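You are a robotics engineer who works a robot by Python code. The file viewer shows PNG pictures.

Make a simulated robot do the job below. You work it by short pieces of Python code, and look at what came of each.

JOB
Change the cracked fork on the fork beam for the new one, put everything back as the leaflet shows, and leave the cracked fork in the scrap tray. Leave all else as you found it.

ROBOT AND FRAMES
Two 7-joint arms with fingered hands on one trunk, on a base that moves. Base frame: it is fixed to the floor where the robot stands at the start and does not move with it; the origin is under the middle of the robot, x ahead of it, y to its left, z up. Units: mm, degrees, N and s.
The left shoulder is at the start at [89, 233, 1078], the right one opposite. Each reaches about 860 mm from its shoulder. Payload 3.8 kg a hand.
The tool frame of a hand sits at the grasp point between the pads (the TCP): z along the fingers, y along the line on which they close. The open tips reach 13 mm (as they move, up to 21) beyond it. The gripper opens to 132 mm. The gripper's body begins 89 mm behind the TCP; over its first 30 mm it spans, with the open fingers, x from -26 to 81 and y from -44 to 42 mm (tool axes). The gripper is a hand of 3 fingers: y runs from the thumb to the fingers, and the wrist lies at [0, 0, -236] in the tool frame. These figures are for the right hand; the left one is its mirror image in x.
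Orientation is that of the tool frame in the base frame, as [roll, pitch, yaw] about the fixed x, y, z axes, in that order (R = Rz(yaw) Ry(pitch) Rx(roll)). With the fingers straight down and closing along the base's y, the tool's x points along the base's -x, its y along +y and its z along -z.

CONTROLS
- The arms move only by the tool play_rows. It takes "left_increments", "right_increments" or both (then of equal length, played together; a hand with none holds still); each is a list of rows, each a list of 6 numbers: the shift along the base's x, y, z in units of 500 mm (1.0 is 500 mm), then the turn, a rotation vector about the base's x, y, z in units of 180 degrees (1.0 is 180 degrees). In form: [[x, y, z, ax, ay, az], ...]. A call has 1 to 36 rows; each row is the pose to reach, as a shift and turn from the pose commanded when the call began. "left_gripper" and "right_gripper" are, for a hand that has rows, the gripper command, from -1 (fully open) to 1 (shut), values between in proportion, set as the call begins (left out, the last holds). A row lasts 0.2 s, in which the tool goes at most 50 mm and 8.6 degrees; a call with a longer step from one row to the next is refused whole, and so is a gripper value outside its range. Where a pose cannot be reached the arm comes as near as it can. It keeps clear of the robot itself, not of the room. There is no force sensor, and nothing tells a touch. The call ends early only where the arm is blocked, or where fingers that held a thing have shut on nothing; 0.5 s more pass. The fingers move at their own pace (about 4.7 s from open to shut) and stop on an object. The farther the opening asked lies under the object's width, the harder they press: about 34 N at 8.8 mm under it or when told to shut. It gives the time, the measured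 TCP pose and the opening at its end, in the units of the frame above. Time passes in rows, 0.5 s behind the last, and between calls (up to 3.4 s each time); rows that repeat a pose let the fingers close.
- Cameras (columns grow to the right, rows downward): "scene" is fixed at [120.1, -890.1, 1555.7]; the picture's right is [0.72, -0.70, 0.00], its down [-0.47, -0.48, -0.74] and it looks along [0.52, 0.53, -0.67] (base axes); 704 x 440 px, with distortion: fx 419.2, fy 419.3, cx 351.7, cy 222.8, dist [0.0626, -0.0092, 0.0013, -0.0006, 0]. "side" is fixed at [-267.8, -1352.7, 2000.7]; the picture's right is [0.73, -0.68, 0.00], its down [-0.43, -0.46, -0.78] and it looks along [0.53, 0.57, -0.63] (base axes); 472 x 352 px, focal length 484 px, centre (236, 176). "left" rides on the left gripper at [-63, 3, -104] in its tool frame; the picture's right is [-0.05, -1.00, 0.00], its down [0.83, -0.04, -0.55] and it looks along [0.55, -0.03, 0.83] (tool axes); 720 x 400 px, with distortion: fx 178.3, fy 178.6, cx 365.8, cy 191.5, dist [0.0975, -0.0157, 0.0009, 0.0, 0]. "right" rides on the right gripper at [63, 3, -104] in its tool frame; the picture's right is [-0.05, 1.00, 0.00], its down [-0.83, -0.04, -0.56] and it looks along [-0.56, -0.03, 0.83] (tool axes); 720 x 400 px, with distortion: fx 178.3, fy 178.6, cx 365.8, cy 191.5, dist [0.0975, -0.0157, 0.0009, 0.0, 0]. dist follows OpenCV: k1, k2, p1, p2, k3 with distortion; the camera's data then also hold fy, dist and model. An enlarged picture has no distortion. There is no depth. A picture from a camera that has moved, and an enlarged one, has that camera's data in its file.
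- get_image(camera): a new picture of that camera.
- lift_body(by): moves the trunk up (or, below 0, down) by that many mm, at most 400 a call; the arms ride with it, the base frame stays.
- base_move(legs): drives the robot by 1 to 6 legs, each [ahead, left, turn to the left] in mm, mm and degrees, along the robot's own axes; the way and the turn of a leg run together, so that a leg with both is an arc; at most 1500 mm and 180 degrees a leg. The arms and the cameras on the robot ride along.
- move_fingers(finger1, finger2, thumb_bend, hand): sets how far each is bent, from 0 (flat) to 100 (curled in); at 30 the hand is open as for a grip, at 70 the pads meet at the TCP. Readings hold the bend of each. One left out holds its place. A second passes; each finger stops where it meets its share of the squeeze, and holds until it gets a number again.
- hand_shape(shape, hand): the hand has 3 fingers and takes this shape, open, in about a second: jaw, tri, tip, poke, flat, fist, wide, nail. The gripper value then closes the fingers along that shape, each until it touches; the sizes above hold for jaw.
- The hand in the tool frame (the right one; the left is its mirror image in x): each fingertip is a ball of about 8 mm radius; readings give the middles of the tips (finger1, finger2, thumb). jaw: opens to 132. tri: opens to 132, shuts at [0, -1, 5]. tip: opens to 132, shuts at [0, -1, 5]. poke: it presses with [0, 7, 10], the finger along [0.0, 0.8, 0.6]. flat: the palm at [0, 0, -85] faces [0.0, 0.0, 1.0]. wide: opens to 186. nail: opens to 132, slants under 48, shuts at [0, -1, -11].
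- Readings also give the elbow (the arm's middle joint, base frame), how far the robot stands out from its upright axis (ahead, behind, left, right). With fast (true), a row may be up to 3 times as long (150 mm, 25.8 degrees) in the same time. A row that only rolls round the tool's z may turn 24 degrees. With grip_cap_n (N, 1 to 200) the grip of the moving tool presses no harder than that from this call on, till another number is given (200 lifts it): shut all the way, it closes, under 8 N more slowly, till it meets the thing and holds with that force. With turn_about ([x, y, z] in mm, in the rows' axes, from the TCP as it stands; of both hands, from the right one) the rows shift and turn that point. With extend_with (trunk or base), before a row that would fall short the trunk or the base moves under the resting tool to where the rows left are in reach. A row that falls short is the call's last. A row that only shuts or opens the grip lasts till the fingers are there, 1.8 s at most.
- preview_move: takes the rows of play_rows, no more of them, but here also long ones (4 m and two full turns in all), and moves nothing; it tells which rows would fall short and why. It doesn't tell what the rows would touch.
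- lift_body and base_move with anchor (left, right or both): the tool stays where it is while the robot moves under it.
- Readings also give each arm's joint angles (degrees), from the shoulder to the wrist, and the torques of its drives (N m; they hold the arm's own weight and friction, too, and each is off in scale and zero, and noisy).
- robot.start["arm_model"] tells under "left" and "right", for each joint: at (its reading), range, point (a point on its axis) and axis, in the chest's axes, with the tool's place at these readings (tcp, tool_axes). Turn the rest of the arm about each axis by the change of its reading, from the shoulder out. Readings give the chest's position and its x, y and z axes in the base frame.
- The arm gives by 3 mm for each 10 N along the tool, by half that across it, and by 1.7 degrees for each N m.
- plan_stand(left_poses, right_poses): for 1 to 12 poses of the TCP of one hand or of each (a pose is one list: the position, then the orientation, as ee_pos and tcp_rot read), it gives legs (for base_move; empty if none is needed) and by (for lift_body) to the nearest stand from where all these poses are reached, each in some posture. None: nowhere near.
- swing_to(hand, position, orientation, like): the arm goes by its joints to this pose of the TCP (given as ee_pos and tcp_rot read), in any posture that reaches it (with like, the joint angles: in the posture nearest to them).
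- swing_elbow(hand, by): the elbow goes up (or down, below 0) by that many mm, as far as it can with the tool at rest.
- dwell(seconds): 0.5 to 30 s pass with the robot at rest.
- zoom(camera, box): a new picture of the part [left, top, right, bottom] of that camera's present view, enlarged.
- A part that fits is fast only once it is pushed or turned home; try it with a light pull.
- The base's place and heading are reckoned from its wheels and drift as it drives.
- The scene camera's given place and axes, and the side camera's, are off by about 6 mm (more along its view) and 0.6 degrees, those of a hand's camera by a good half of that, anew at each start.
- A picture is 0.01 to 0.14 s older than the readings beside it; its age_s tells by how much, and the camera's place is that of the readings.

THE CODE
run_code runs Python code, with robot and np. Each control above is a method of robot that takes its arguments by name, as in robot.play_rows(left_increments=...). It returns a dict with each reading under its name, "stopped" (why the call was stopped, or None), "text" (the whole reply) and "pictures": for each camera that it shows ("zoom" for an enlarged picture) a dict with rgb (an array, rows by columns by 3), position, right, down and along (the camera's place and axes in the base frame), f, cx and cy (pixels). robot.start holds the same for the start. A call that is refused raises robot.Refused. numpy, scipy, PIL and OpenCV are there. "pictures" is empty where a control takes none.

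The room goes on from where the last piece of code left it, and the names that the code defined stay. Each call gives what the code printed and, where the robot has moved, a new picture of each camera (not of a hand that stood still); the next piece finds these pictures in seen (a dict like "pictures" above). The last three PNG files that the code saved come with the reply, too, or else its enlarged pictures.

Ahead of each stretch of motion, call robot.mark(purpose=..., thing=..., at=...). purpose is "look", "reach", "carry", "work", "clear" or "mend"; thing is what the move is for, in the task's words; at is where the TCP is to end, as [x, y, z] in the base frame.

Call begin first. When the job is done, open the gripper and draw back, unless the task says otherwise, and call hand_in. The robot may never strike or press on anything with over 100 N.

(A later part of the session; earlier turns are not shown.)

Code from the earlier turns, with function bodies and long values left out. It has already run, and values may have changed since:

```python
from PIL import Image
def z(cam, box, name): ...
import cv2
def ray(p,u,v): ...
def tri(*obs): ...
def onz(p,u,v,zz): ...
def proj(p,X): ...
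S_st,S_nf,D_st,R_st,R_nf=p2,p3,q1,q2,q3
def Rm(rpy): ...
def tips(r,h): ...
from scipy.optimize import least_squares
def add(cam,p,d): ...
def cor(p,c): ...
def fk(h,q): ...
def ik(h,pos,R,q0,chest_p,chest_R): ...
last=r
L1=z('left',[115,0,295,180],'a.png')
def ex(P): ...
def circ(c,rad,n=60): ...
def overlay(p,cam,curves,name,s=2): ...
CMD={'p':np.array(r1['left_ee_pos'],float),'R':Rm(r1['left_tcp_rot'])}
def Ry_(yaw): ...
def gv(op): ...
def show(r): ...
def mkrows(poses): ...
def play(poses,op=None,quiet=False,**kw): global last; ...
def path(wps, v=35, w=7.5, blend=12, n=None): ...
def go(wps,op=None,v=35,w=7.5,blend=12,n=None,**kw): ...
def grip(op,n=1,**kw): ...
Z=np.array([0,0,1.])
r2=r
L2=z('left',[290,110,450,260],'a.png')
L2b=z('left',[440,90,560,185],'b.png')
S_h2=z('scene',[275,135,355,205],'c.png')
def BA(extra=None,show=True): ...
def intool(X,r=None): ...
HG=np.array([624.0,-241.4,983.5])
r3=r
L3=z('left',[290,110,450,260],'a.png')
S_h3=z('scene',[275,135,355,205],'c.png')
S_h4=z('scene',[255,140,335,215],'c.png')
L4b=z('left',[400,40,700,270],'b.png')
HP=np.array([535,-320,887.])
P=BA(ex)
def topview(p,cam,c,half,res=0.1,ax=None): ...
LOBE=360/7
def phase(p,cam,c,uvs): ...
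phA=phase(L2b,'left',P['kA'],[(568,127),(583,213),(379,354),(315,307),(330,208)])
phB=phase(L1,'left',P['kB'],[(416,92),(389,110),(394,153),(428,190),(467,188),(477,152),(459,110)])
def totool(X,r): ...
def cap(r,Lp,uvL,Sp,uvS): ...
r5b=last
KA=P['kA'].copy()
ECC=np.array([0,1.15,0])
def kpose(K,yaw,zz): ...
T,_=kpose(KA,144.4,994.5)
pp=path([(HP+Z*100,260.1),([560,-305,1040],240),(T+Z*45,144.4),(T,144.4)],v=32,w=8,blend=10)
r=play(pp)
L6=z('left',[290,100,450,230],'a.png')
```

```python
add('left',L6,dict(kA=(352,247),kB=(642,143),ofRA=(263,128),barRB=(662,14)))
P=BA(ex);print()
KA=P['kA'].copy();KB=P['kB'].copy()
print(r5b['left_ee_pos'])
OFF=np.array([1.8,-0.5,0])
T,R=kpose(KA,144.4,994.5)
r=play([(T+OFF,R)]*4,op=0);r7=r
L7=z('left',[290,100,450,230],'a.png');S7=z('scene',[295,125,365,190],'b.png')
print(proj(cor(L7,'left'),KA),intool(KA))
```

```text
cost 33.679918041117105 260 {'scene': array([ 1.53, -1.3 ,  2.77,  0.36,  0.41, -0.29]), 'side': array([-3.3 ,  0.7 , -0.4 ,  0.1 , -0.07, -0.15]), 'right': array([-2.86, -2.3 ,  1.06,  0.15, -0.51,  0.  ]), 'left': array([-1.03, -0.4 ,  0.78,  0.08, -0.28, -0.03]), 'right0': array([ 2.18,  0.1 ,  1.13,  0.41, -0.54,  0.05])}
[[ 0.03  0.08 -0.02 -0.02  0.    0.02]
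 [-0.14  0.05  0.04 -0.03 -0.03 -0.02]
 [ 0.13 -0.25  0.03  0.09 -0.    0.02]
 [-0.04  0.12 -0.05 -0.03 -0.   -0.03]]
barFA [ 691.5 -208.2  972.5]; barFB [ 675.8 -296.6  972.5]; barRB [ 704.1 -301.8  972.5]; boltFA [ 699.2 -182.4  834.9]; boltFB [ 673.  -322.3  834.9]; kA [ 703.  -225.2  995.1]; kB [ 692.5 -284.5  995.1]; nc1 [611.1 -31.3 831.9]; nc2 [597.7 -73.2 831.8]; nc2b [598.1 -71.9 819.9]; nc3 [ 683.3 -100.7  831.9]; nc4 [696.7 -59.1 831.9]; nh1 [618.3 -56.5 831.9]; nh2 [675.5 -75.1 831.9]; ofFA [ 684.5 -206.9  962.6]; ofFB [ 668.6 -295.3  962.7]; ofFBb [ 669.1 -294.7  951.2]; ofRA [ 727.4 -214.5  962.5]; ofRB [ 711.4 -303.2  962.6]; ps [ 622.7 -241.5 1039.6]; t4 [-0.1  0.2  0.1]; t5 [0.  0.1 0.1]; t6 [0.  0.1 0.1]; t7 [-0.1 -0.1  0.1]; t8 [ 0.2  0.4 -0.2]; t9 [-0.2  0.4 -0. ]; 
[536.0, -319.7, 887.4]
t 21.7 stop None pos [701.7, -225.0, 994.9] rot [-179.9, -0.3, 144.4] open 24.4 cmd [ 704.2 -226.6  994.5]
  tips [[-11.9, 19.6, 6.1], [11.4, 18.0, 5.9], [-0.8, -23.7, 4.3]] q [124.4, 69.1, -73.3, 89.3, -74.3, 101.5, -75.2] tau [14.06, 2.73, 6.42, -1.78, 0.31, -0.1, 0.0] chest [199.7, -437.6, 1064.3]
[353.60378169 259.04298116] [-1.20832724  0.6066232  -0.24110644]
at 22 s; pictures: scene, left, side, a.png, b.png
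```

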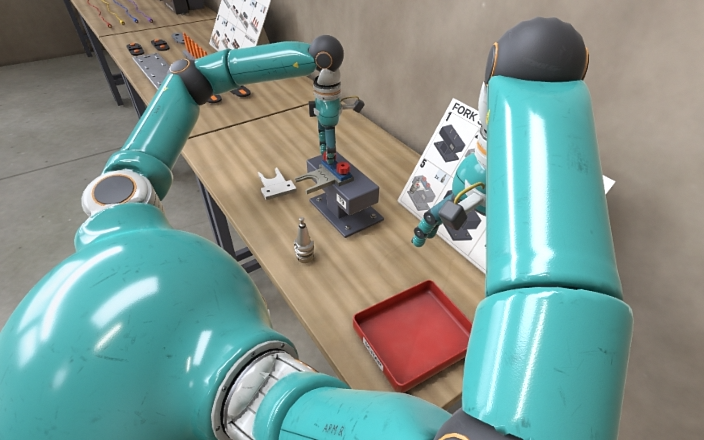

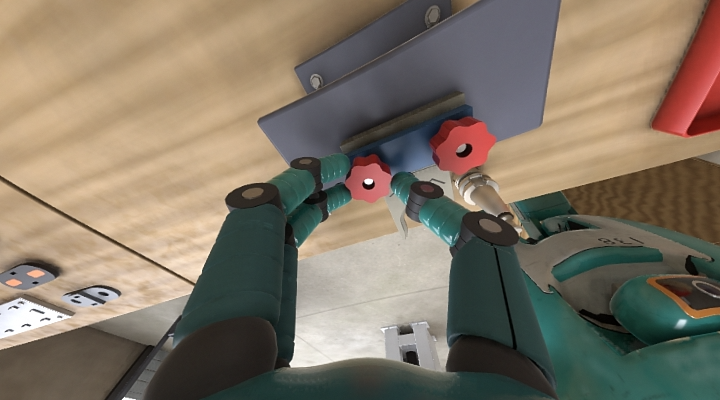

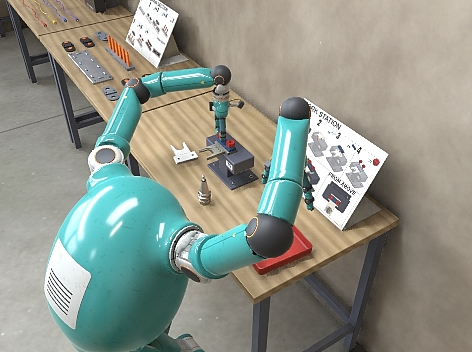

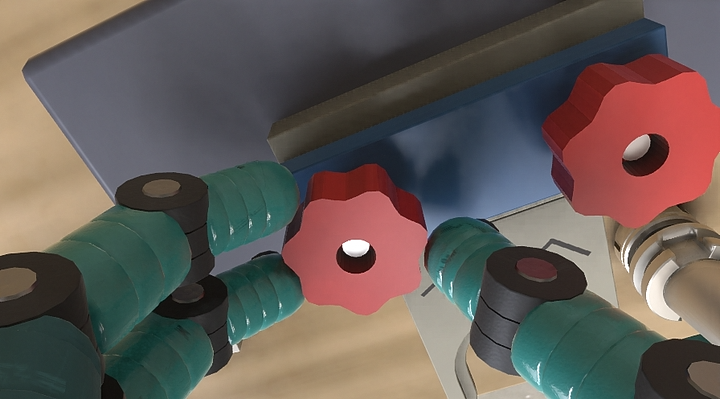

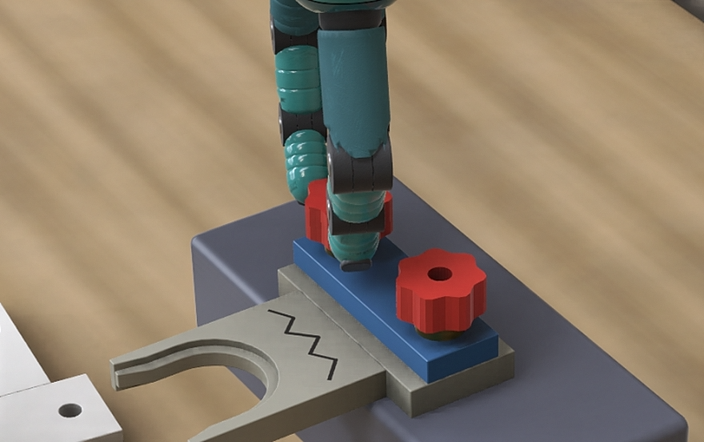

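```python
ECC=np.array([0,0.5,0]);OFF=np.array([0.7,-0.3,0])
def turn_poses(K,y0,y1,z0,z1,vmax=23,ramp=(7,15),end=(12,5)):
    tot=abs(y1-y0);m=max(0,int(np.ceil((tot-sum(ramp)-sum(end))/vmax)))
    sp=np.array(list(ramp)+[vmax]*m+list(end),float);s=np.cumsum(sp)/sp.sum()
    return [(kpose(K,y0+(y1-y0)*t,z0+(z1-z0)*t)[0]+OFF,Ry_(y0+(y1-y0)*t)) for t in s]
pp=turn_poses(KA,144.4,365,994.5,995.5)
robot.mark(purpose='work',thing='unscrew the left red knob',at=list(pp[-1][0]))
print(robot.preview_move(left_increments=mkrows(pp))['text'])
r=play(pp);r8=r
L8=z('left',[290,100,450,230],'a.png');S8=z('scene',[295,125,365,190],'b.png')
print(proj(cor(L8,'left'),KA),intool(KA))
```

```text
left hand would fall short: row 9, 10, 11, 12 (row 9: joint 6, 7 at its end (1 is at the shoulder); short by 2.0 mm and 79.0 degrees; another posture of the arm reaches the last pose; with extend_with the robot looks for a place from which the rows are in reach)
left fingertips at the last pose, as now bent (base frame): [[693.0, -246.0, 990.0], [717.0, -241.0, 990.0], [701.0, -201.0, 992.0]]
t 24.5 stop None pos [703.2, -226.4, 994.6] rot [179.8, 0.2, 5.2] open 23.8 cmd [ 703.7 -225.   995.5]
  tips [[-11.7, 17.6, 5.1], [11.7, 16.7, 4.7], [-0.2, -21.2, 3.2]] q [136.9, 70.2, -92.4, 89.4, -66.9, 92.8, 142.5] tau [15.74, 2.41, 8.01, -3.79, -0.17, -0.09, 0.1] chest [199.9, -437.6, 1064.3]
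[353.87795586 256.49053304] [-0.05651256 -1.19748963 -0.53770655]
at 24 s; pictures: scene, left, side, a.png, b.png
```

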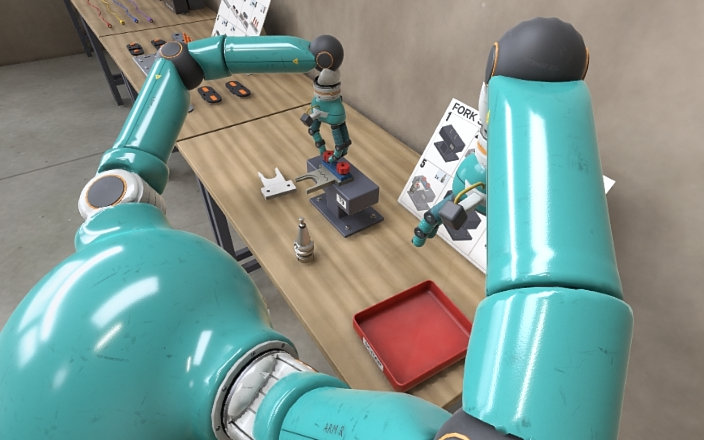

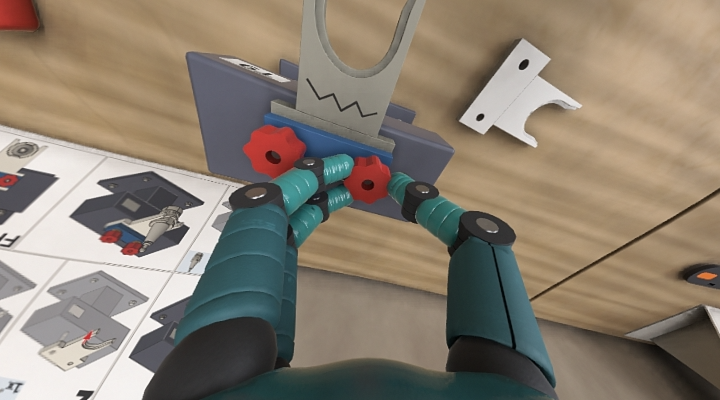

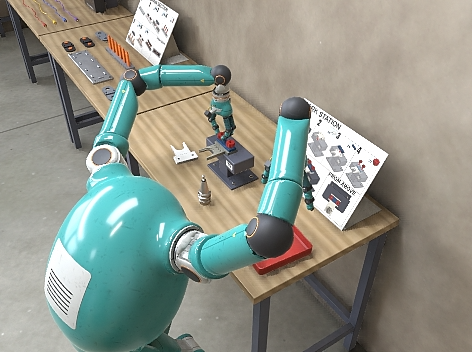

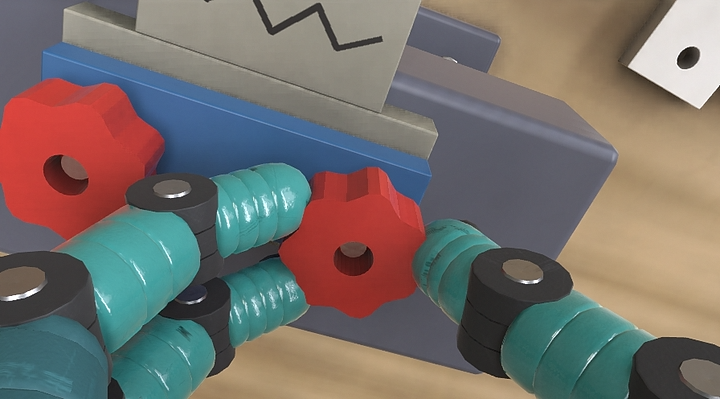

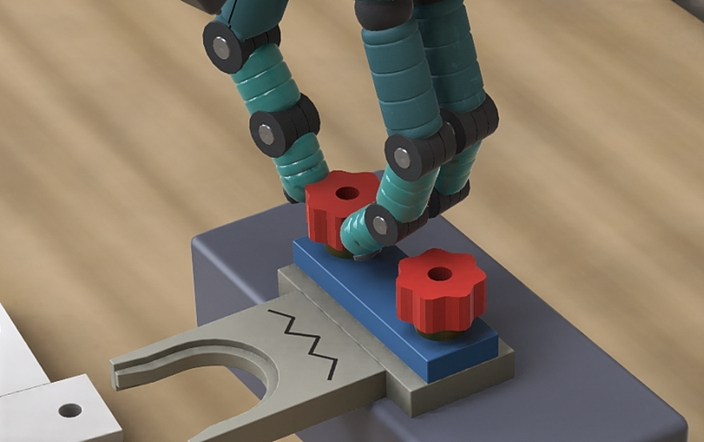

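```python
def hole(p,cam,c,half=8,dbg=False):
    # centre of the bore seen on the plane of height c[2]
    im=topview(p,cam,c,half,0.05).astype(float);n=im.shape[0]
    g=cv2.GaussianBlur(im[...,0]-im[...,1],(0,0),2)
    yy,xx=np.mgrid[:n,:n];rr=np.hypot(xx-n/2,yy-n/2)*0.05
    ref=np.median(g[(rr>6.5)&(rr<8)]);lo=np.median(g[rr<3])
    m=(g<(ref+max(lo,0.3*ref))/2).astype('u1');cs,_=cv2.findContours(m,cv2.RETR_EXTERNAL,cv2.CHAIN_APPROX_NONE);cn=max(cs,key=cv2.contourArea)
    (x,y),(a,b),_=cv2.fitEllipse(cn)
    return np.array([c[0]+(x+0.5-n/2)*0.05,c[1]-(y+0.5-n/2)*0.05,c[2]]),a*0.05,b*0.05
def kheight(p,K,ref,guess):
    X,a,b=hole(p,'scene',np.array([K[0],K[1],guess]));o=cor(p,'scene')['position'];d=X-o
    t=((ref-o)[:2]@d[:2])/(d[:2]@d[:2]);Y=o+t*d
    return round(Y[2]-ref[2],2),round(float(np.cross(d[:2]/np.linalg.norm(d[:2]),(Y-ref)[:2])),2),round(a,1),round(b,1)
refA=hole(S_st,'scene',KA)[0];refB=hole(S_st,'scene',KB)[0];print(refA,refB)
print(kheight(S8,KA,refA,996),kheight(S8,KB,refB,995),kheight(S_h4,KA,refA,995),kheight(S_h4,KB,refB,995))
print(hole(L7,'left',KA),hole(L8,'left',KA+Z))
Image.fromarray(np.hstack([topview(L7,'left',KA,25,ax=Rm([0,0,144.4])),topview(L8,'left',KA+Z,25,ax=Rm([0,0,5.2]))])).save('a.png')
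L8b=z('left',[450,30,590,155],'b.png');L8c=z('left',[230,0,430,185],'c.png')
```

```text
[ 702.87973215 -225.49964577  995.13371727] [ 692.23328986 -284.95527499  995.11219868]
(np.float64(0.8), 0.08, 8.0, 8.7) (np.float64(0.1), 0.02, 8.2, 8.8) (np.float64(-0.04), -0.03, 8.2, 8.6) (np.float64(-0.05), 0.02, 8.1, 8.5)
(array([ 703.29676553, -225.99608819,  995.13371727]), 8.474169158935547, 8.566999053955078) (array([ 703.02547037, -225.22215249,  996.13371727]), 8.283692932128906, 8.565645599365235)
at 24 s; pictures: a.png, b.png, c.png
```

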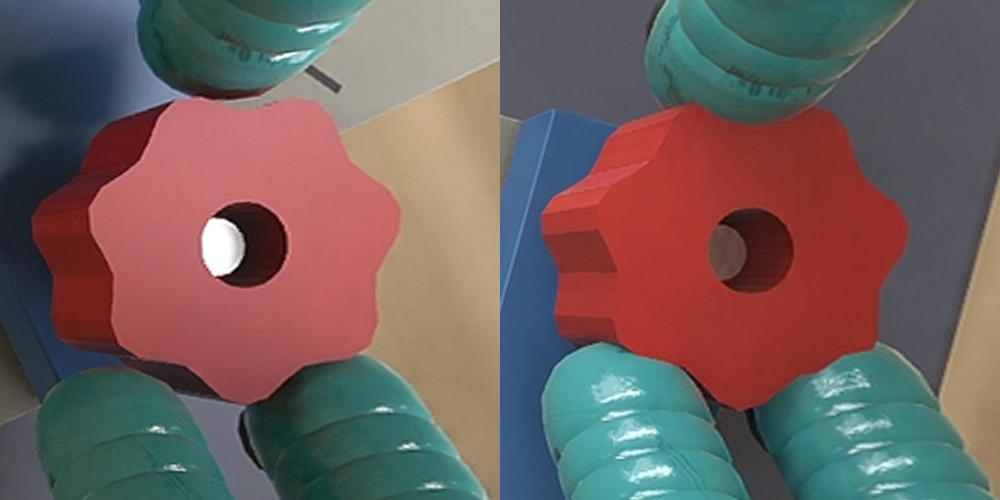

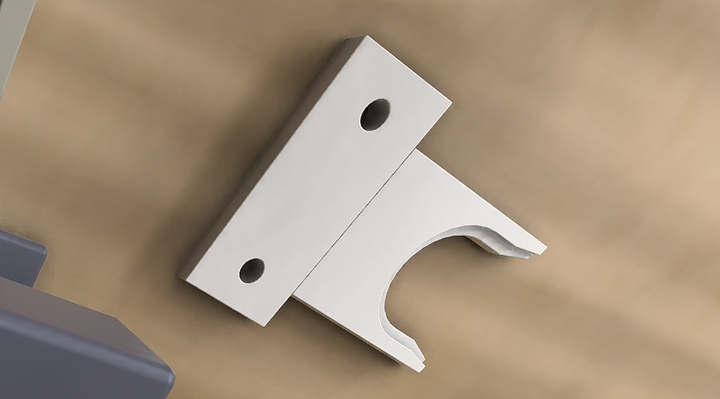

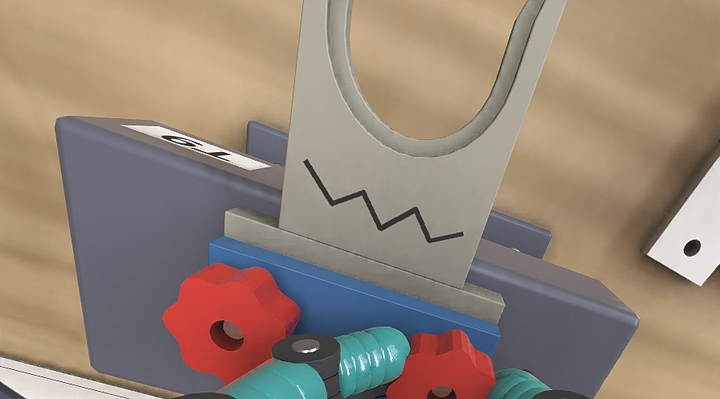

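```python
PITCH=1.25;STK=6*LOBE
ECC=np.array([0,0.0,0]);OFF=np.array([0.5,0,0])
def here(): return (CMD['p'].copy(),CMD['R'].copy())
def brief(r): return (r['time'],r['stopped'],r['left_ee_pos'],r['left_tcp_rot'],r['left_opening'],r['left_joint angles'][6],r['left_joint torques'][6])
def szoom(): return robot.zoom(camera='scene',box=[305,135,365,185])['pictures']['zoom']
def lzoom(box=[290,100,450,230]): return robot.zoom(camera='left',box=box)['pictures']['zoom']
def stroke(K,ynow,ystart,yend,z0,z1,op=36,cap=None):
    a=play([here()]+turn_poses(K,ynow,ystart,CMD['p'][2],z0),op=op,quiet=True);print(' back',brief(a))
    if a['stopped']: raise Exception('stopped')
    kw={} if cap is None else dict(grip_cap_n=cap)
    b=play([here()]+turn_poses(K,ystart,yend,z0,z1),op=0,quiet=True,**kw);print(' turn',brief(b))
    if b['stopped']: raise Exception('stopped')
    return b
r=stroke(KA,365,365-STK,372,995.0,997.2)
S=szoom();print(kheight(S,KA,refA,997))
z('left',[290,100,450,230],'a.png');Image.fromarray(S['rgb']).save('b.png')
```

```text
back (28.9, None, [705.0, -225.5, 995.5], [-180.0, -0.1, 56.1], 35.7, -162.9, 0.03)
 turn (33.6, None, [704.9, -225.1, 996.2], [180.0, 0.0, 11.7], 24.0, 148.9, 0.12)
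(np.float64(1.87), 0.13, 8.0, 8.7)
at 34 s; pictures: scene, left, side, a.png, b.png
```

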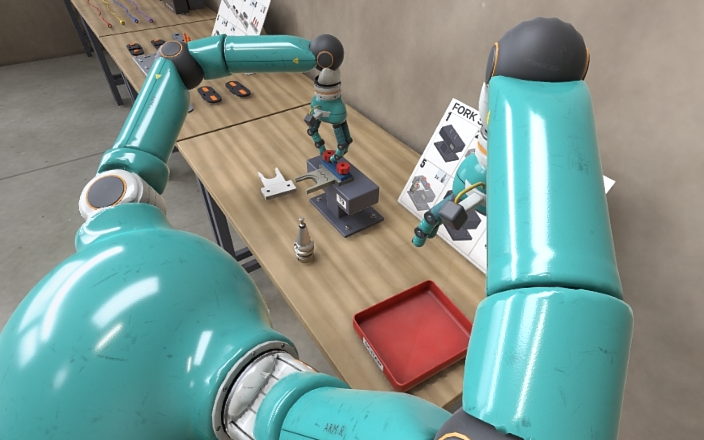

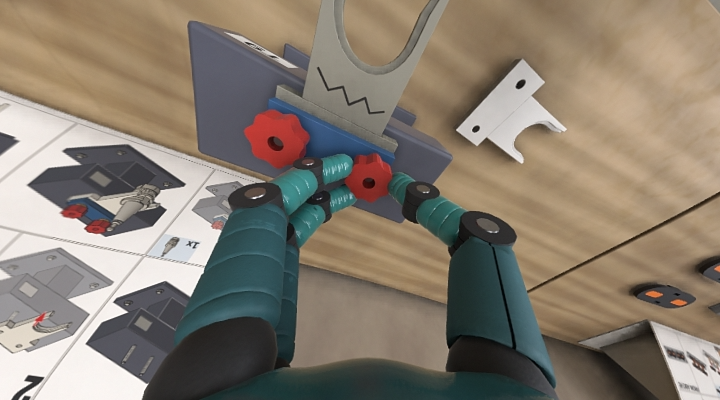

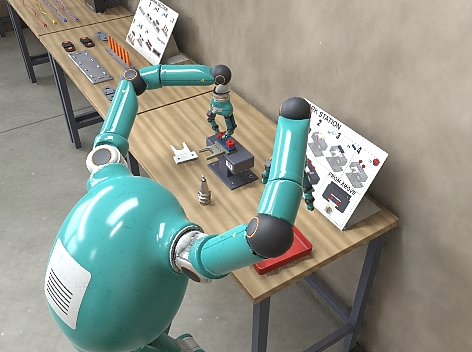

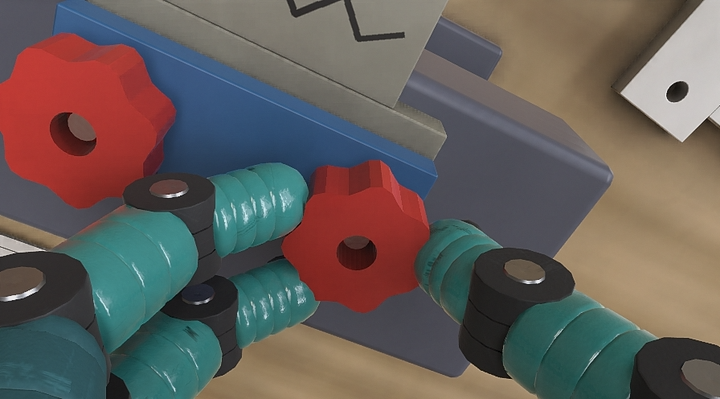

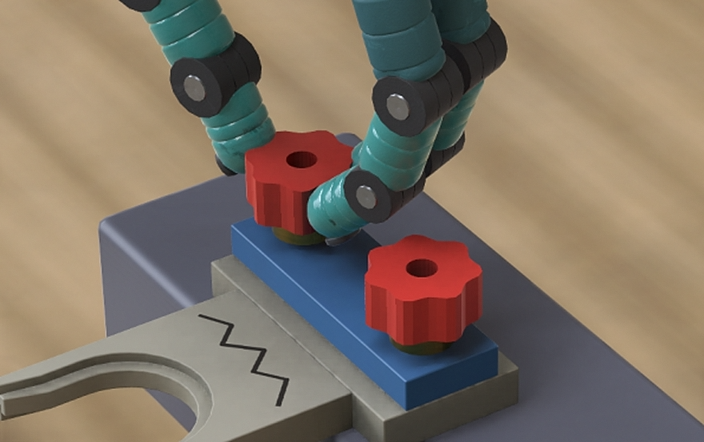

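```python
OFF=np.array([-0.5,0,0])
turnedA=220.6+315.6
def unscrew(K,ref,turned,yend,nmax):
    for i in range(nmax):
        h0=turned/360*PITCH;turned+=STK;h1=turned/360*PITCH
        r=stroke(K,yend,yend-STK,yend,994.3+h0,994.3+h1+1.5)
        S=szoom();m=kheight(S,K,ref,995.1+h1);print('turns',round(turned/360,2),'expected',round(h1,2),'seen',m)
        if abs(m[0]-h1)>0.45: break
    z('left',[290,100,450,230],'a.png');Image.fromarray(S['rgb']).save('b.png')
    return turned
turnedA=unscrew(KA,refA,turnedA,372,4)
```

```text
back (38.1, None, [702.5, -225.5, 996.9], [180.0, -0.1, 63.1], 35.3, -155.6, -0.03)
 turn (42.7, None, [702.7, -223.2, 997.0], [-179.8, 0.0, 12.2], 23.3, 149.4, 0.11)
turns 2.35 expected 2.93 seen (np.float64(2.98), 0.09, 8.2, 8.6)
 back (47.3, None, [702.5, -223.5, 997.9], [179.9, -0.1, 63.1], 36.6, -155.3, 0.0)
 turn (51.9, None, [701.8, -223.8, 997.2], [179.9, 0.0, 12.2], 23.5, 149.5, 0.1)
turns 3.2 expected 4.0 seen (np.float64(4.03), 0.08, 8.2, 8.6)
 back (56.6, None, [702.9, -224.4, 999.4], [180.0, -0.1, 63.4], 36.3, -155.5, 0.07)
 turn (61.3, None, [703.1, -224.3, 1001.2], [180.0, -0.4, 11.8], 24.2, 148.9, 0.08)
turns 4.06 expected 5.08 seen (np.float64(7.5), 0.48, 8.5, 9.3)
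at 61 s; pictures: scene, left, side, a.png, b.png
```

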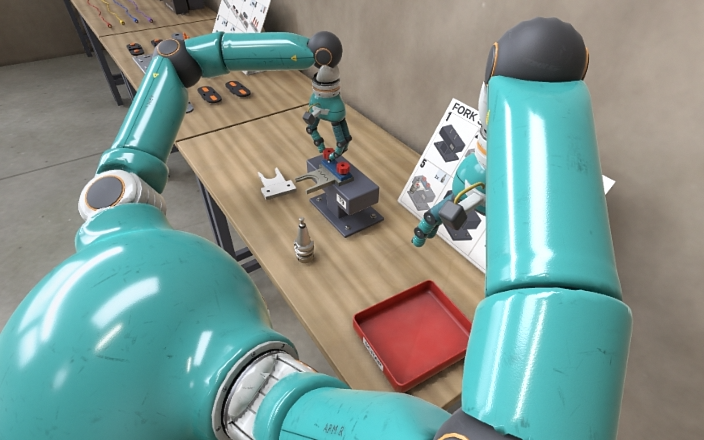

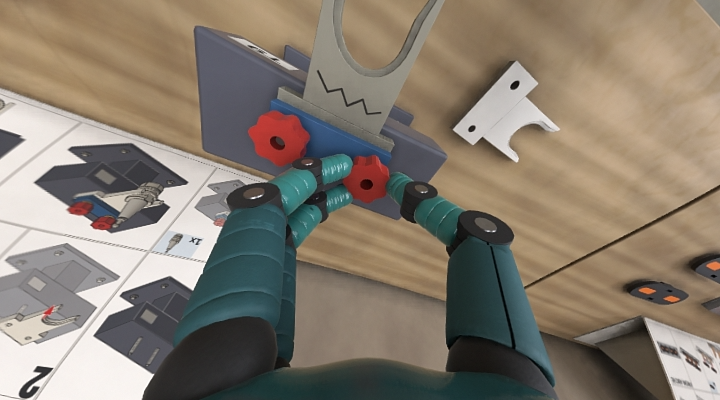

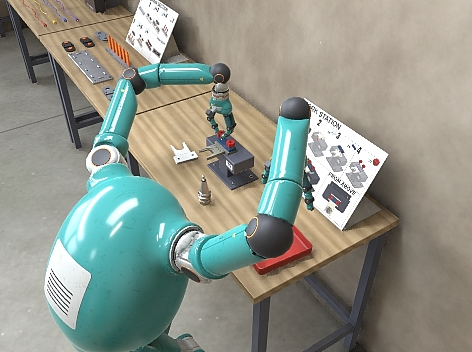

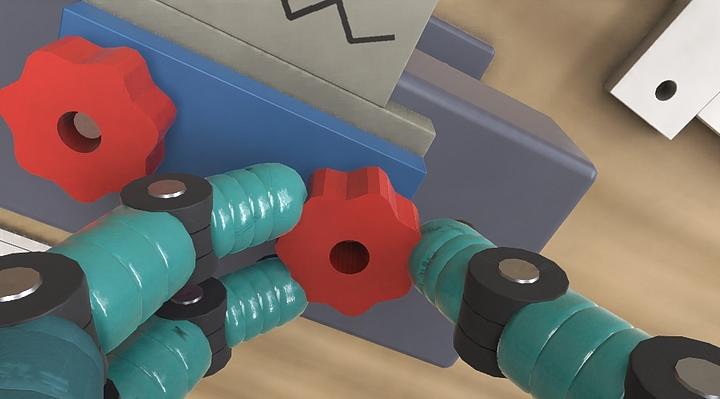

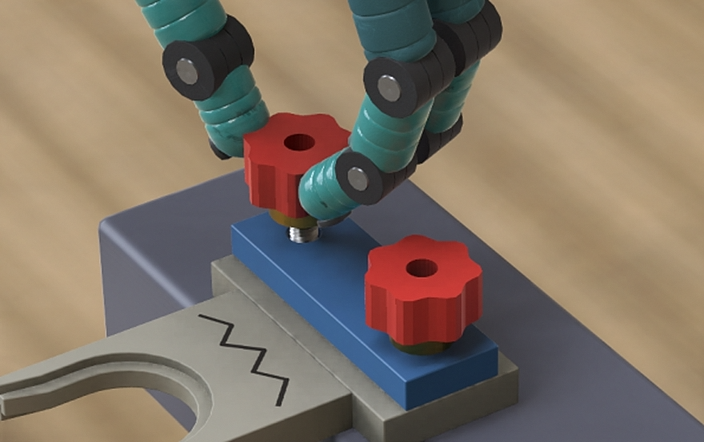

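```python
rA_free=last;LA_free=lzoom([320,140,410,215])
PA=np.array([720,-480,840.5])
robot.mark(purpose='carry',thing='left red knob to the bench',at=list(PA))
p0,R0_=here()
pre=[(p0+Z*d,R0_) for d in (4,10,18)]
CMD['p']=pre[-1][0]
pp=pre+path([(p0+Z*40,365),([715,-430,1010],310),(PA+Z*90,270),(PA+Z*6,260)],v=35,w=8)+[(PA+Z*d,Ry_(260)) for d in (2,0)]
CMD['p']=p0
r=play(pp);rA_put=r
LA_put=z('left',[320,140,410,215],'a.png');S=z('scene',[360,205,440,280],'b.png')
```

```text
t 66.0 stop None pos [720.1, -480.2, 843.2] rot [-179.7, -0.3, -100.1] open 24.3 cmd [ 720.  -480.   840.5]
  tips [[-12.6, 17.5, 4.5], [12.1, 16.9, 5.1], [-0.2, -19.9, 3.1]] q [123.4, 29.4, -86.5, 68.9, -79.3, 82.6, 55.3] tau [15.1, 4.17, 5.19, -1.15, -0.05, -0.35, 0.08] chest [198.4, -437.4, 1064.1]
at 66 s; pictures: scene, left, side, a.png, b.png
```

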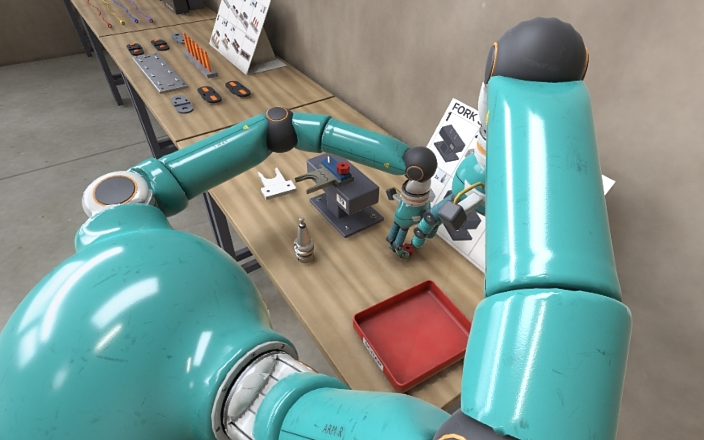

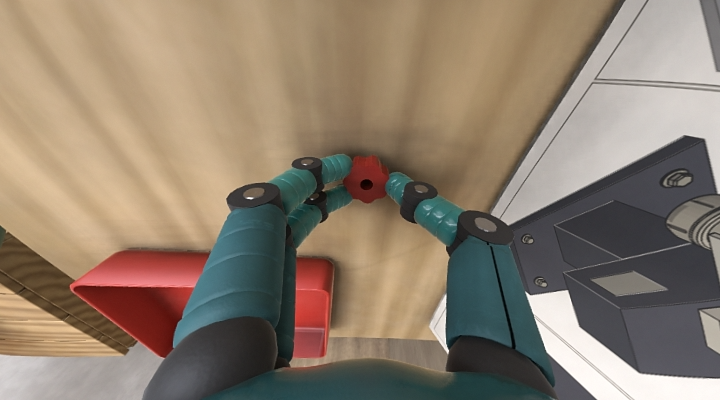

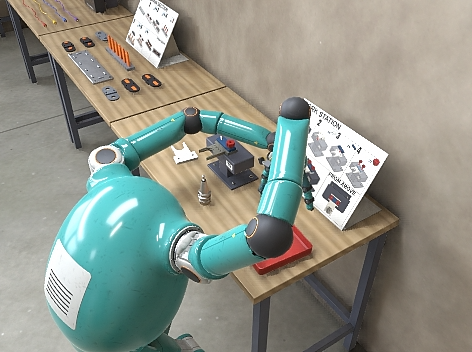

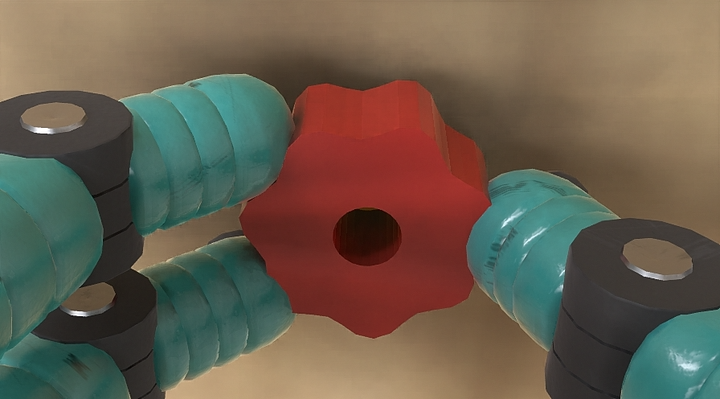

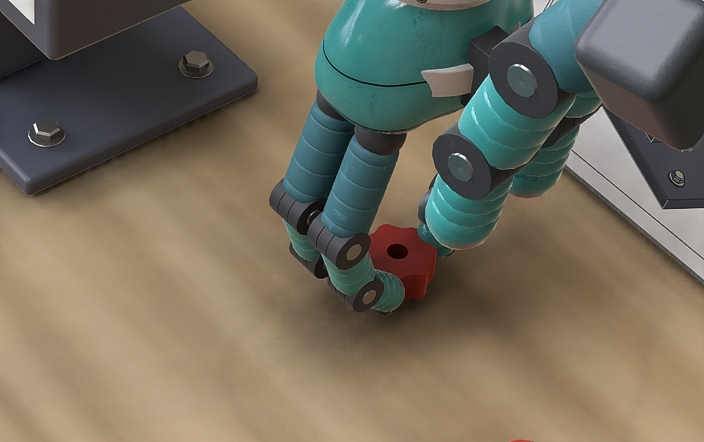

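```python
print(last['left_elbow'])
robot.mark(purpose='clear',thing='left red knob on the bench',at=list(PA+Z*60))
grip(40,quiet=True);rA_rel=last;LA_rel=z('left',[320,140,410,215],'c.png');SA_rel=z('scene',[375,225,435,275],'d.png')
T,_=kpose(KB,144.4,994.3)
robot.mark(purpose='reach',thing='right red knob',at=list(T))
r=go([(PA+Z*90,260),([710,-430,1020],215),(T+Z*45,146),(T,144.4)],v=35,w=8,blend=10)
L9=z('left',[290,100,450,230],'a.png');S9=z('scene',[305,135,365,185],'b.png');r9=r
print(proj(cor(L9,'left'),KB),intool(KB));Image.fromarray(LA_rel['rgb']).save('c.png')
```

```text
[569.5, -220.9, 1109.3]
t 71.6 stop None pos [692.3, -286.1, 994.6] rot [180.0, -0.1, 144.4] open 41.6 cmd [ 692.5 -284.5  994.3]
  tips [[-11.9, 28.4, 4.9], [12.2, 27.2, 4.8], [-0.2, -29.6, 4.5]] q [126.0, 62.4, -72.8, 90.5, -73.9, 100.9, -66.9] tau [14.46, 2.43, 6.4, -1.9, 0.09, -0.07, 0.01] chest [198.6, -437.6, 1064.6]
[354.22018106 265.30040084] [ 0.77753286  1.46529691 -0.51084241]
at 72 s; pictures: scene, left, side, a.png, b.png, c.png
```

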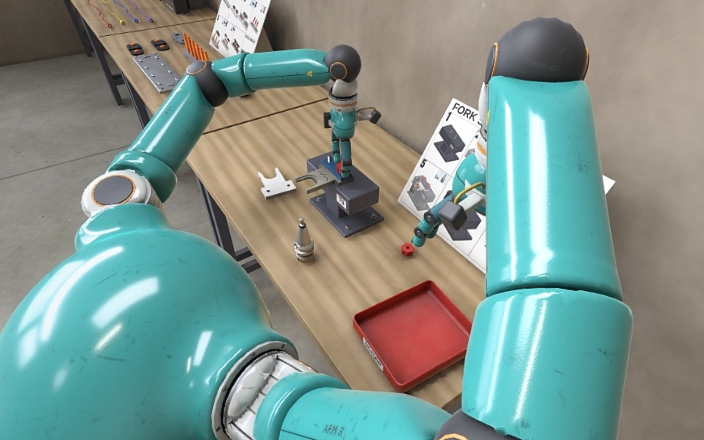

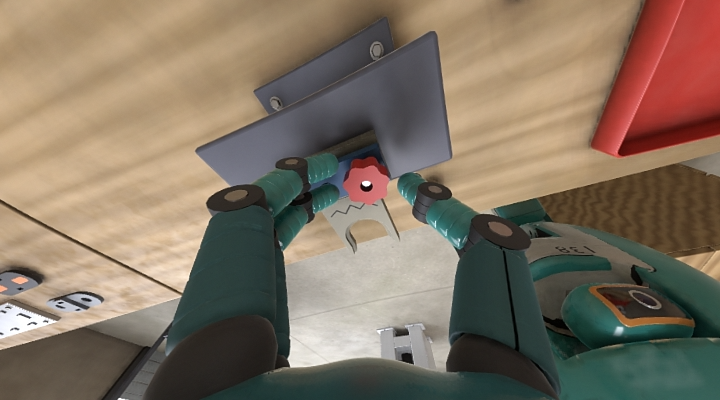

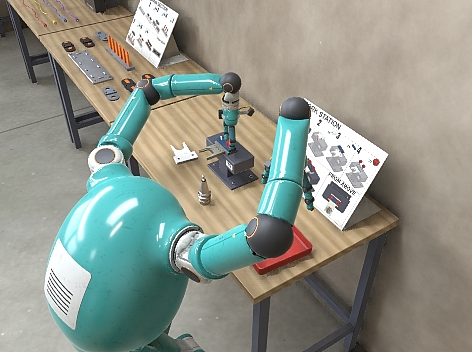

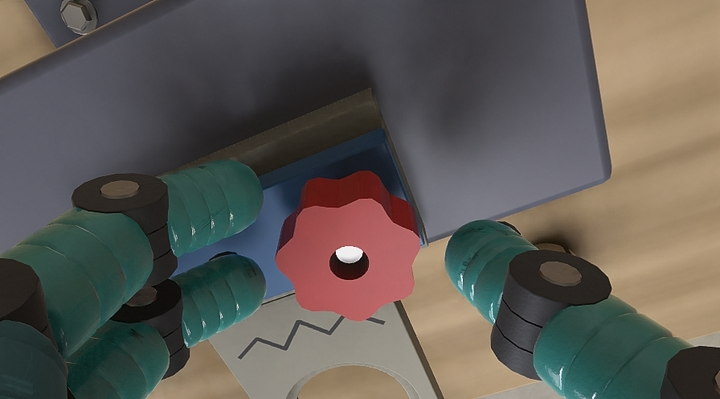

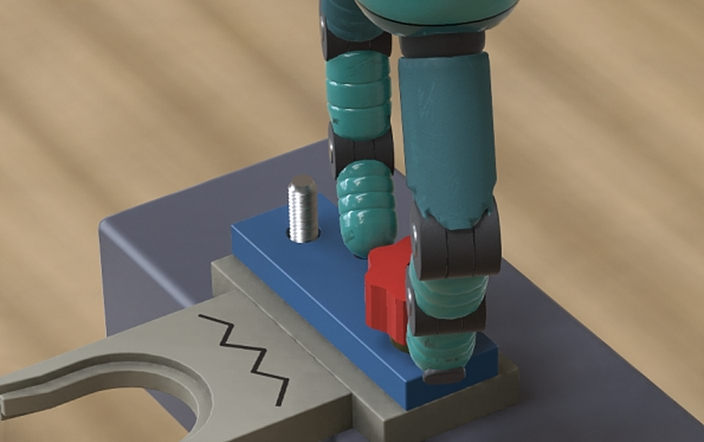

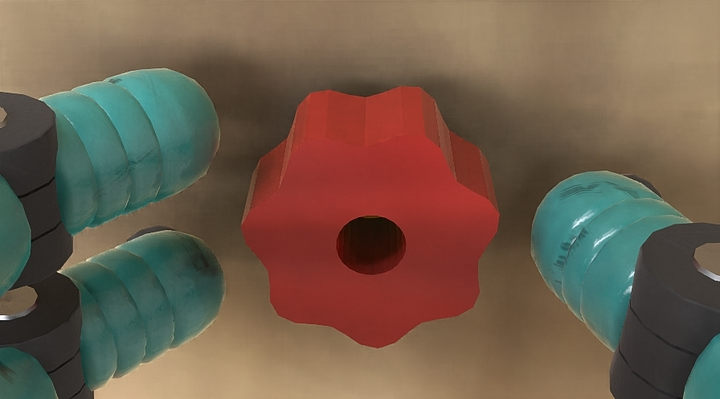

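```python
OFF=np.array([0,0,0.])
robot.mark(purpose='work',thing='unscrew the right red knob',at=[KB[0],KB[1],1001])
r=play([here()]+turn_poses(KB,144.4,372,994.3,995.6),op=0)
turnedB=227.6
S=szoom();m=kheight(S,KB,refB,996);print(m)
if abs(m[0]-0.8)<0.4: turnedB=unscrew(KB,refB,turnedB,372,4)
else: z('left',[290,100,450,230],'a.png');Image.fromarray(S['rgb']).save('b.png')
```

```text
t 75.8 stop None pos [690.5, -282.8, 994.7] rot [-179.9, 0.0, 12.1] open 26.7 cmd [ 692.5 -284.5  995.6]
  tips [[-11.9, 16.7, 4.2], [12.4, 18.5, 3.4], [-0.3, -20.5, 1.7]] q [141.3, 63.9, -95.9, 91.2, -63.8, 89.5, 156.5] tau [16.44, 0.47, 7.79, -3.01, 0.29, -0.73, 0.07] chest [198.9, -437.2, 1064.2]
(np.float64(0.78), 0.07, 8.3, 8.7)
 back (80.2, None, [692.6, -284.8, 995.9], [-179.9, 0.1, 63.2], 36.8, -147.4, 0.03)
 turn (85.0, None, [692.7, -284.8, 996.3], [180.0, 0.0, 12.3], 24.9, 156.4, 0.08)
turns 1.49 expected 1.86 seen (np.float64(1.84), 0.03, 8.2, 8.6)
 back (89.6, None, [693.2, -284.0, 997.6], [179.9, 0.0, 63.4], 35.7, -147.3, 0.01)
 turn (94.2, None, [694.1, -283.4, 998.3], [179.8, -0.2, 12.4], 23.7, 156.3, 0.07)
turns 2.35 expected 2.93 seen (np.float64(2.94), 0.11, 8.2, 8.6)
 back (98.9, None, [691.1, -284.2, 999.4], [180.0, 0.1, 63.2], 36.3, -147.2, 0.05)
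 turn (103.5, None, [692.8, -283.7, 999.9], [-179.9, 0.1, 12.2], 24.7, 156.2, 0.1)
turns 3.2 expected 4.0 seen (np.float64(4.0), 0.04, 8.3, 8.7)
 back (108.2, None, [691.3, -284.3, 1000.0], [179.9, 0.0, 63.4], 37.0, -147.3, 0.06)
 turn (112.9, None, [691.7, -283.8, 1000.8], [179.9, 0.1, 12.1], 24.5, 156.2, 0.05)
turns 4.06 expected 5.08 seen (np.float64(5.49), -0.51, 8.3, 8.7)
at 113 s; pictures: scene, left, side, a.png, b.png
```

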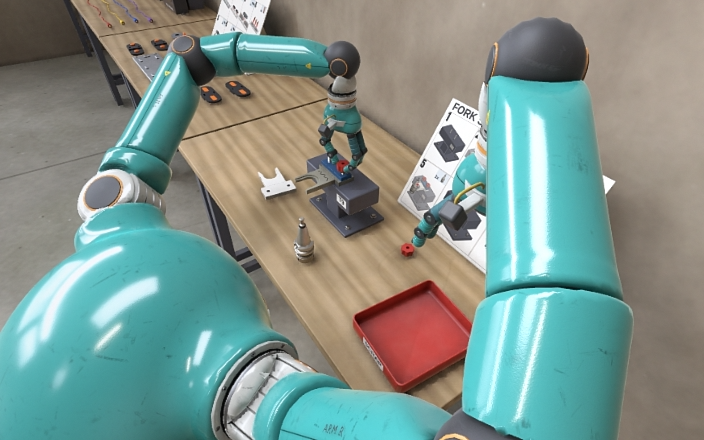

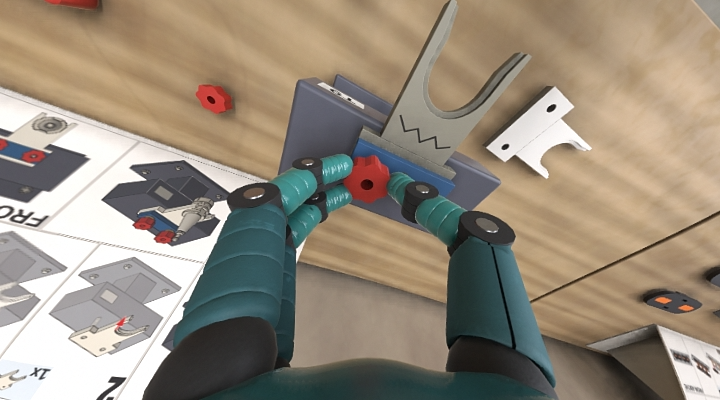

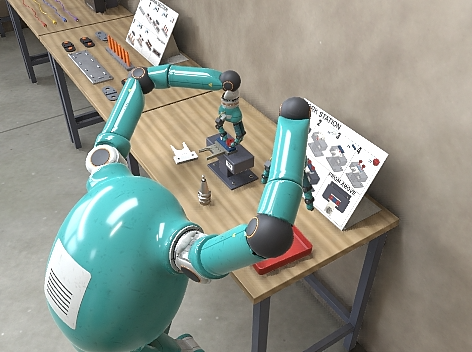

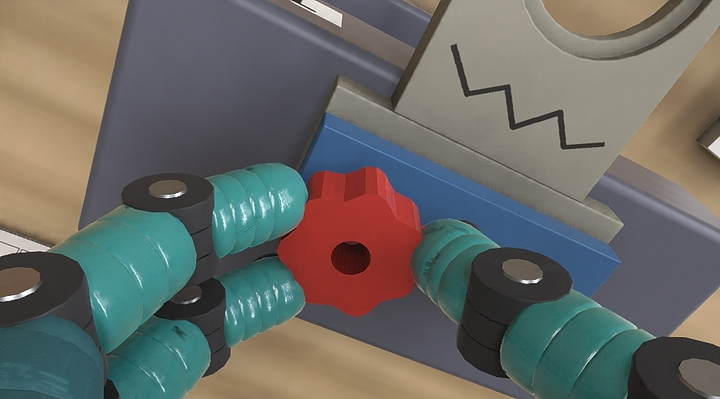

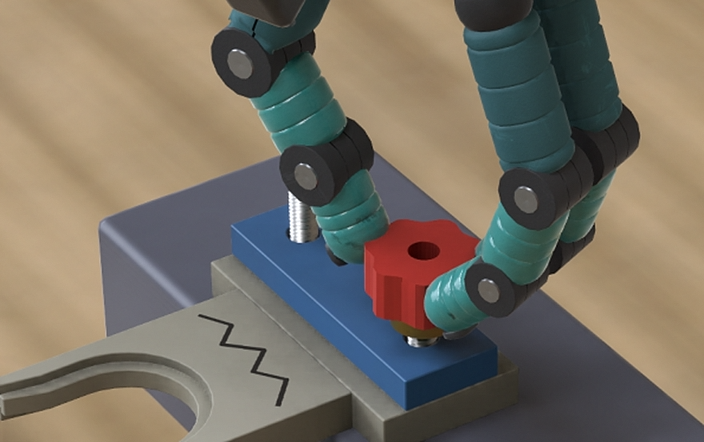

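```python
rB_free=last;LB_free=lzoom([320,140,410,215]);LB_fork=lzoom([370,0,550,170]);LB_nf=lzoom([480,75,600,185])
PB=np.array([650,-460,844.])
robot.mark(purpose='carry',thing='right red knob to the bench',at=list(PB))
p0,R0_=here()
r=play([(p0+Z*d,R0_) for d in (2,6)])
m=kheight(szoom(),KB,refB,1006);print(m)
if m[0]>9:
    p0,R0_=here();pre=[(p0+Z*d,R0_) for d in (5,13)];CMD['p']=pre[-1][0]
    pp=pre+path([(p0+Z*32,366),([665,-430,1010],312),(PB+Z*90,270),(PB+Z*6,260)],v=35,w=8)+[(PB+Z*d,Ry_(260)) for d in (2,0)]
    CMD['p']=p0
    r=play(pp);rB_put=r
    LB_put=z('left',[320,140,410,215],'a.png')
S10=z('scene',[305,140,365,190],'b.png');R10=z('right',[585,185,665,240],'c.png')
```

```text
t 113.7 stop None pos [692.1, -284.4, 1007.6] rot [-180.0, 0.1, 12.0] open 24.4 cmd [ 692.5 -284.5 1006.9]
  tips [[-12.4, 17.8, 4.7], [12.1, 17.4, 5.1], [-0.2, -21.6, 3.7]] q [141.7, 63.8, -95.0, 89.9, -63.4, 90.9, 156.0] tau [14.38, 1.45, 6.32, -3.03, 0.16, 0.01, -0.02] chest [199.7, -438.8, 1064.8]
(np.float64(11.64), 0.22, 8.0, 8.8)
t 118.1 stop None pos [649.9, -458.9, 845.2] rot [-179.9, -0.2, -100.0] open 24.4 cmd [ 650. -460.  844.]
  tips [[-12.4, 17.8, 4.7], [12.1, 17.4, 5.1], [-0.2, -21.6, 3.7]] q [125.1, 38.2, -88.0, 91.5, -79.2, 79.6, 69.1] tau [15.63, 3.61, 6.54, -1.68, 0.03, -0.08, 0.02] chest [199.6, -439.0, 1063.8]
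at 118 s; pictures: scene, left, side, a.png, b.png, c.png
```

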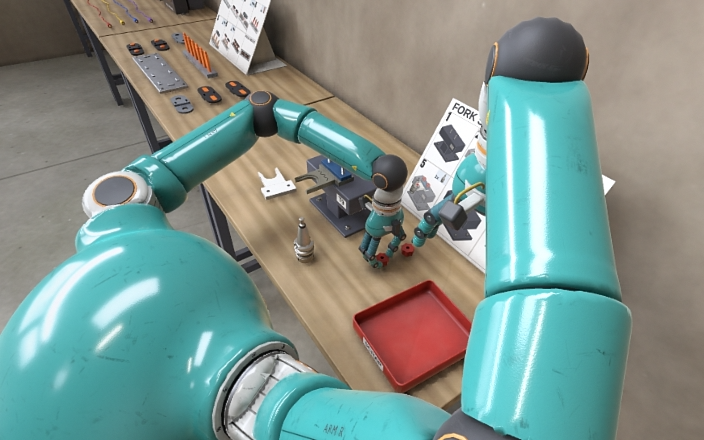

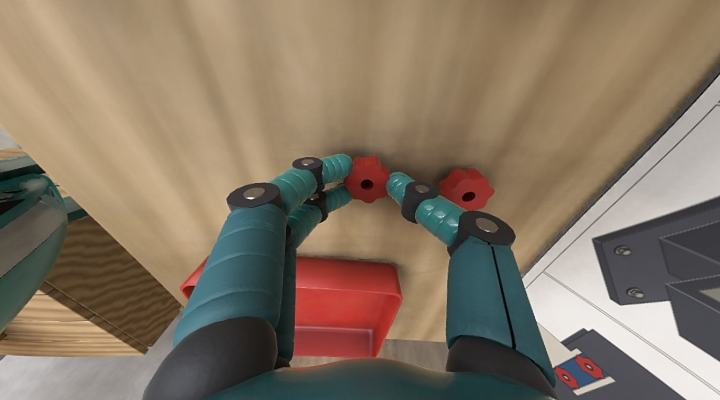

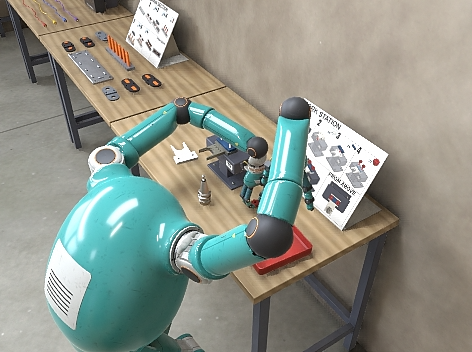

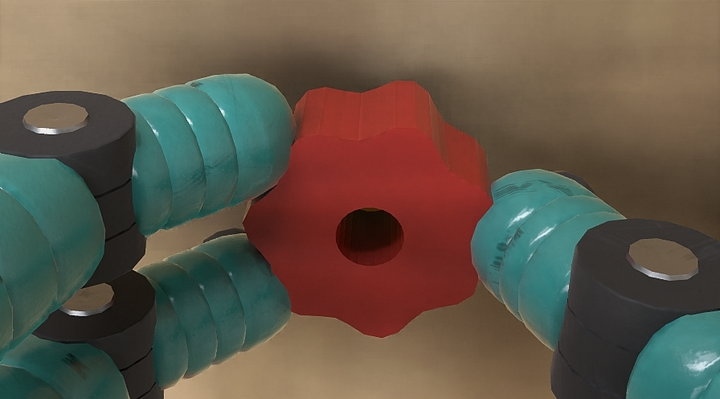

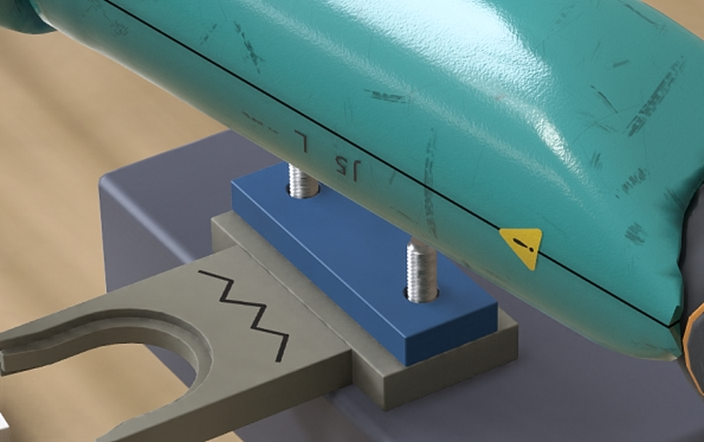

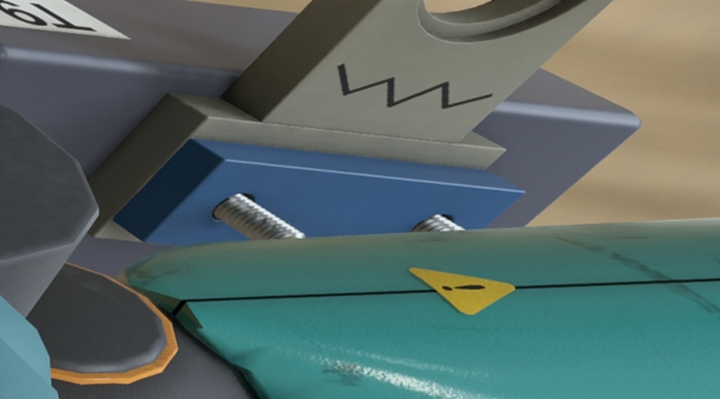

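```python
robot.mark(purpose='clear',thing='right red knob on the bench',at=list(PB+Z*60))
play([(PB-Z*1.5,Ry_(260))]*3,op=42);rB_rel=last;LB_rel=z('left',[320,140,410,215],'c.png');LB_rel2=lzoom([425,155,515,225])
YAW=-10.1;U=np.array([np.cos(np.radians(YAW)),np.sin(np.radians(YAW)),0]);V=np.array([-U[1],U[0],0])
C=(KA+KB)/2*[1,1,0]
BG=C+Z*975.2
robot.mark(purpose='reach',thing='blue clamp bar',at=list(BG))
pp=path([(PB+Z*90,260),([665,-420,1020],260),(BG+Z*50,259.9),(BG+Z*5,259.9)],v=38,blend=10)+[(BG+Z*d,Ry_(259.9)) for d in (1.5,0)]
r=play(pp);r11=r
L11=z('left',[290,100,450,230],'a.png');S11=z('scene',[305,140,365,190],'b.png');Image.fromarray(LB_rel['rgb']).save('c.png')
print(intool(C+Z*972.5))
```

```text
t 119.1 stop None pos [651.4, -458.9, 843.9] rot [-179.9, -0.2, -99.9] open 41.7 cmd [ 650.  -460.   842.5]
  tips [[-11.8, 27.6, 4.7], [11.4, 28.7, 5.8], [0.1, -29.6, 4.2]] q [125.0, 38.1, -88.0, 91.5, -79.4, 79.5, 69.2] tau [15.69, 3.86, 6.73, -1.51, 0.1, -0.05, 0.01] chest [199.6, -438.9, 1063.8]
t 122.2 stop None pos [699.0, -255.1, 975.6] rot [-180.0, -0.2, -99.9] open 42.7 cmd [ 697.8 -254.8  975.2]
  tips [[-12.3, 28.9, 4.7], [11.7, 28.9, 4.0], [0.1, -29.6, 4.2]] q [128.7, 67.3, -81.6, 92.0, -71.9, 94.8, 44.0] tau [12.78, 1.88, 5.87, -1.73, 0.03, -0.14, 0.09] chest [200.4, -438.1, 1064.7]
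[-0.06346081  1.24845553  3.09979737]
at 122 s; pictures: scene, left, side, a.png, b.png, c.png
```

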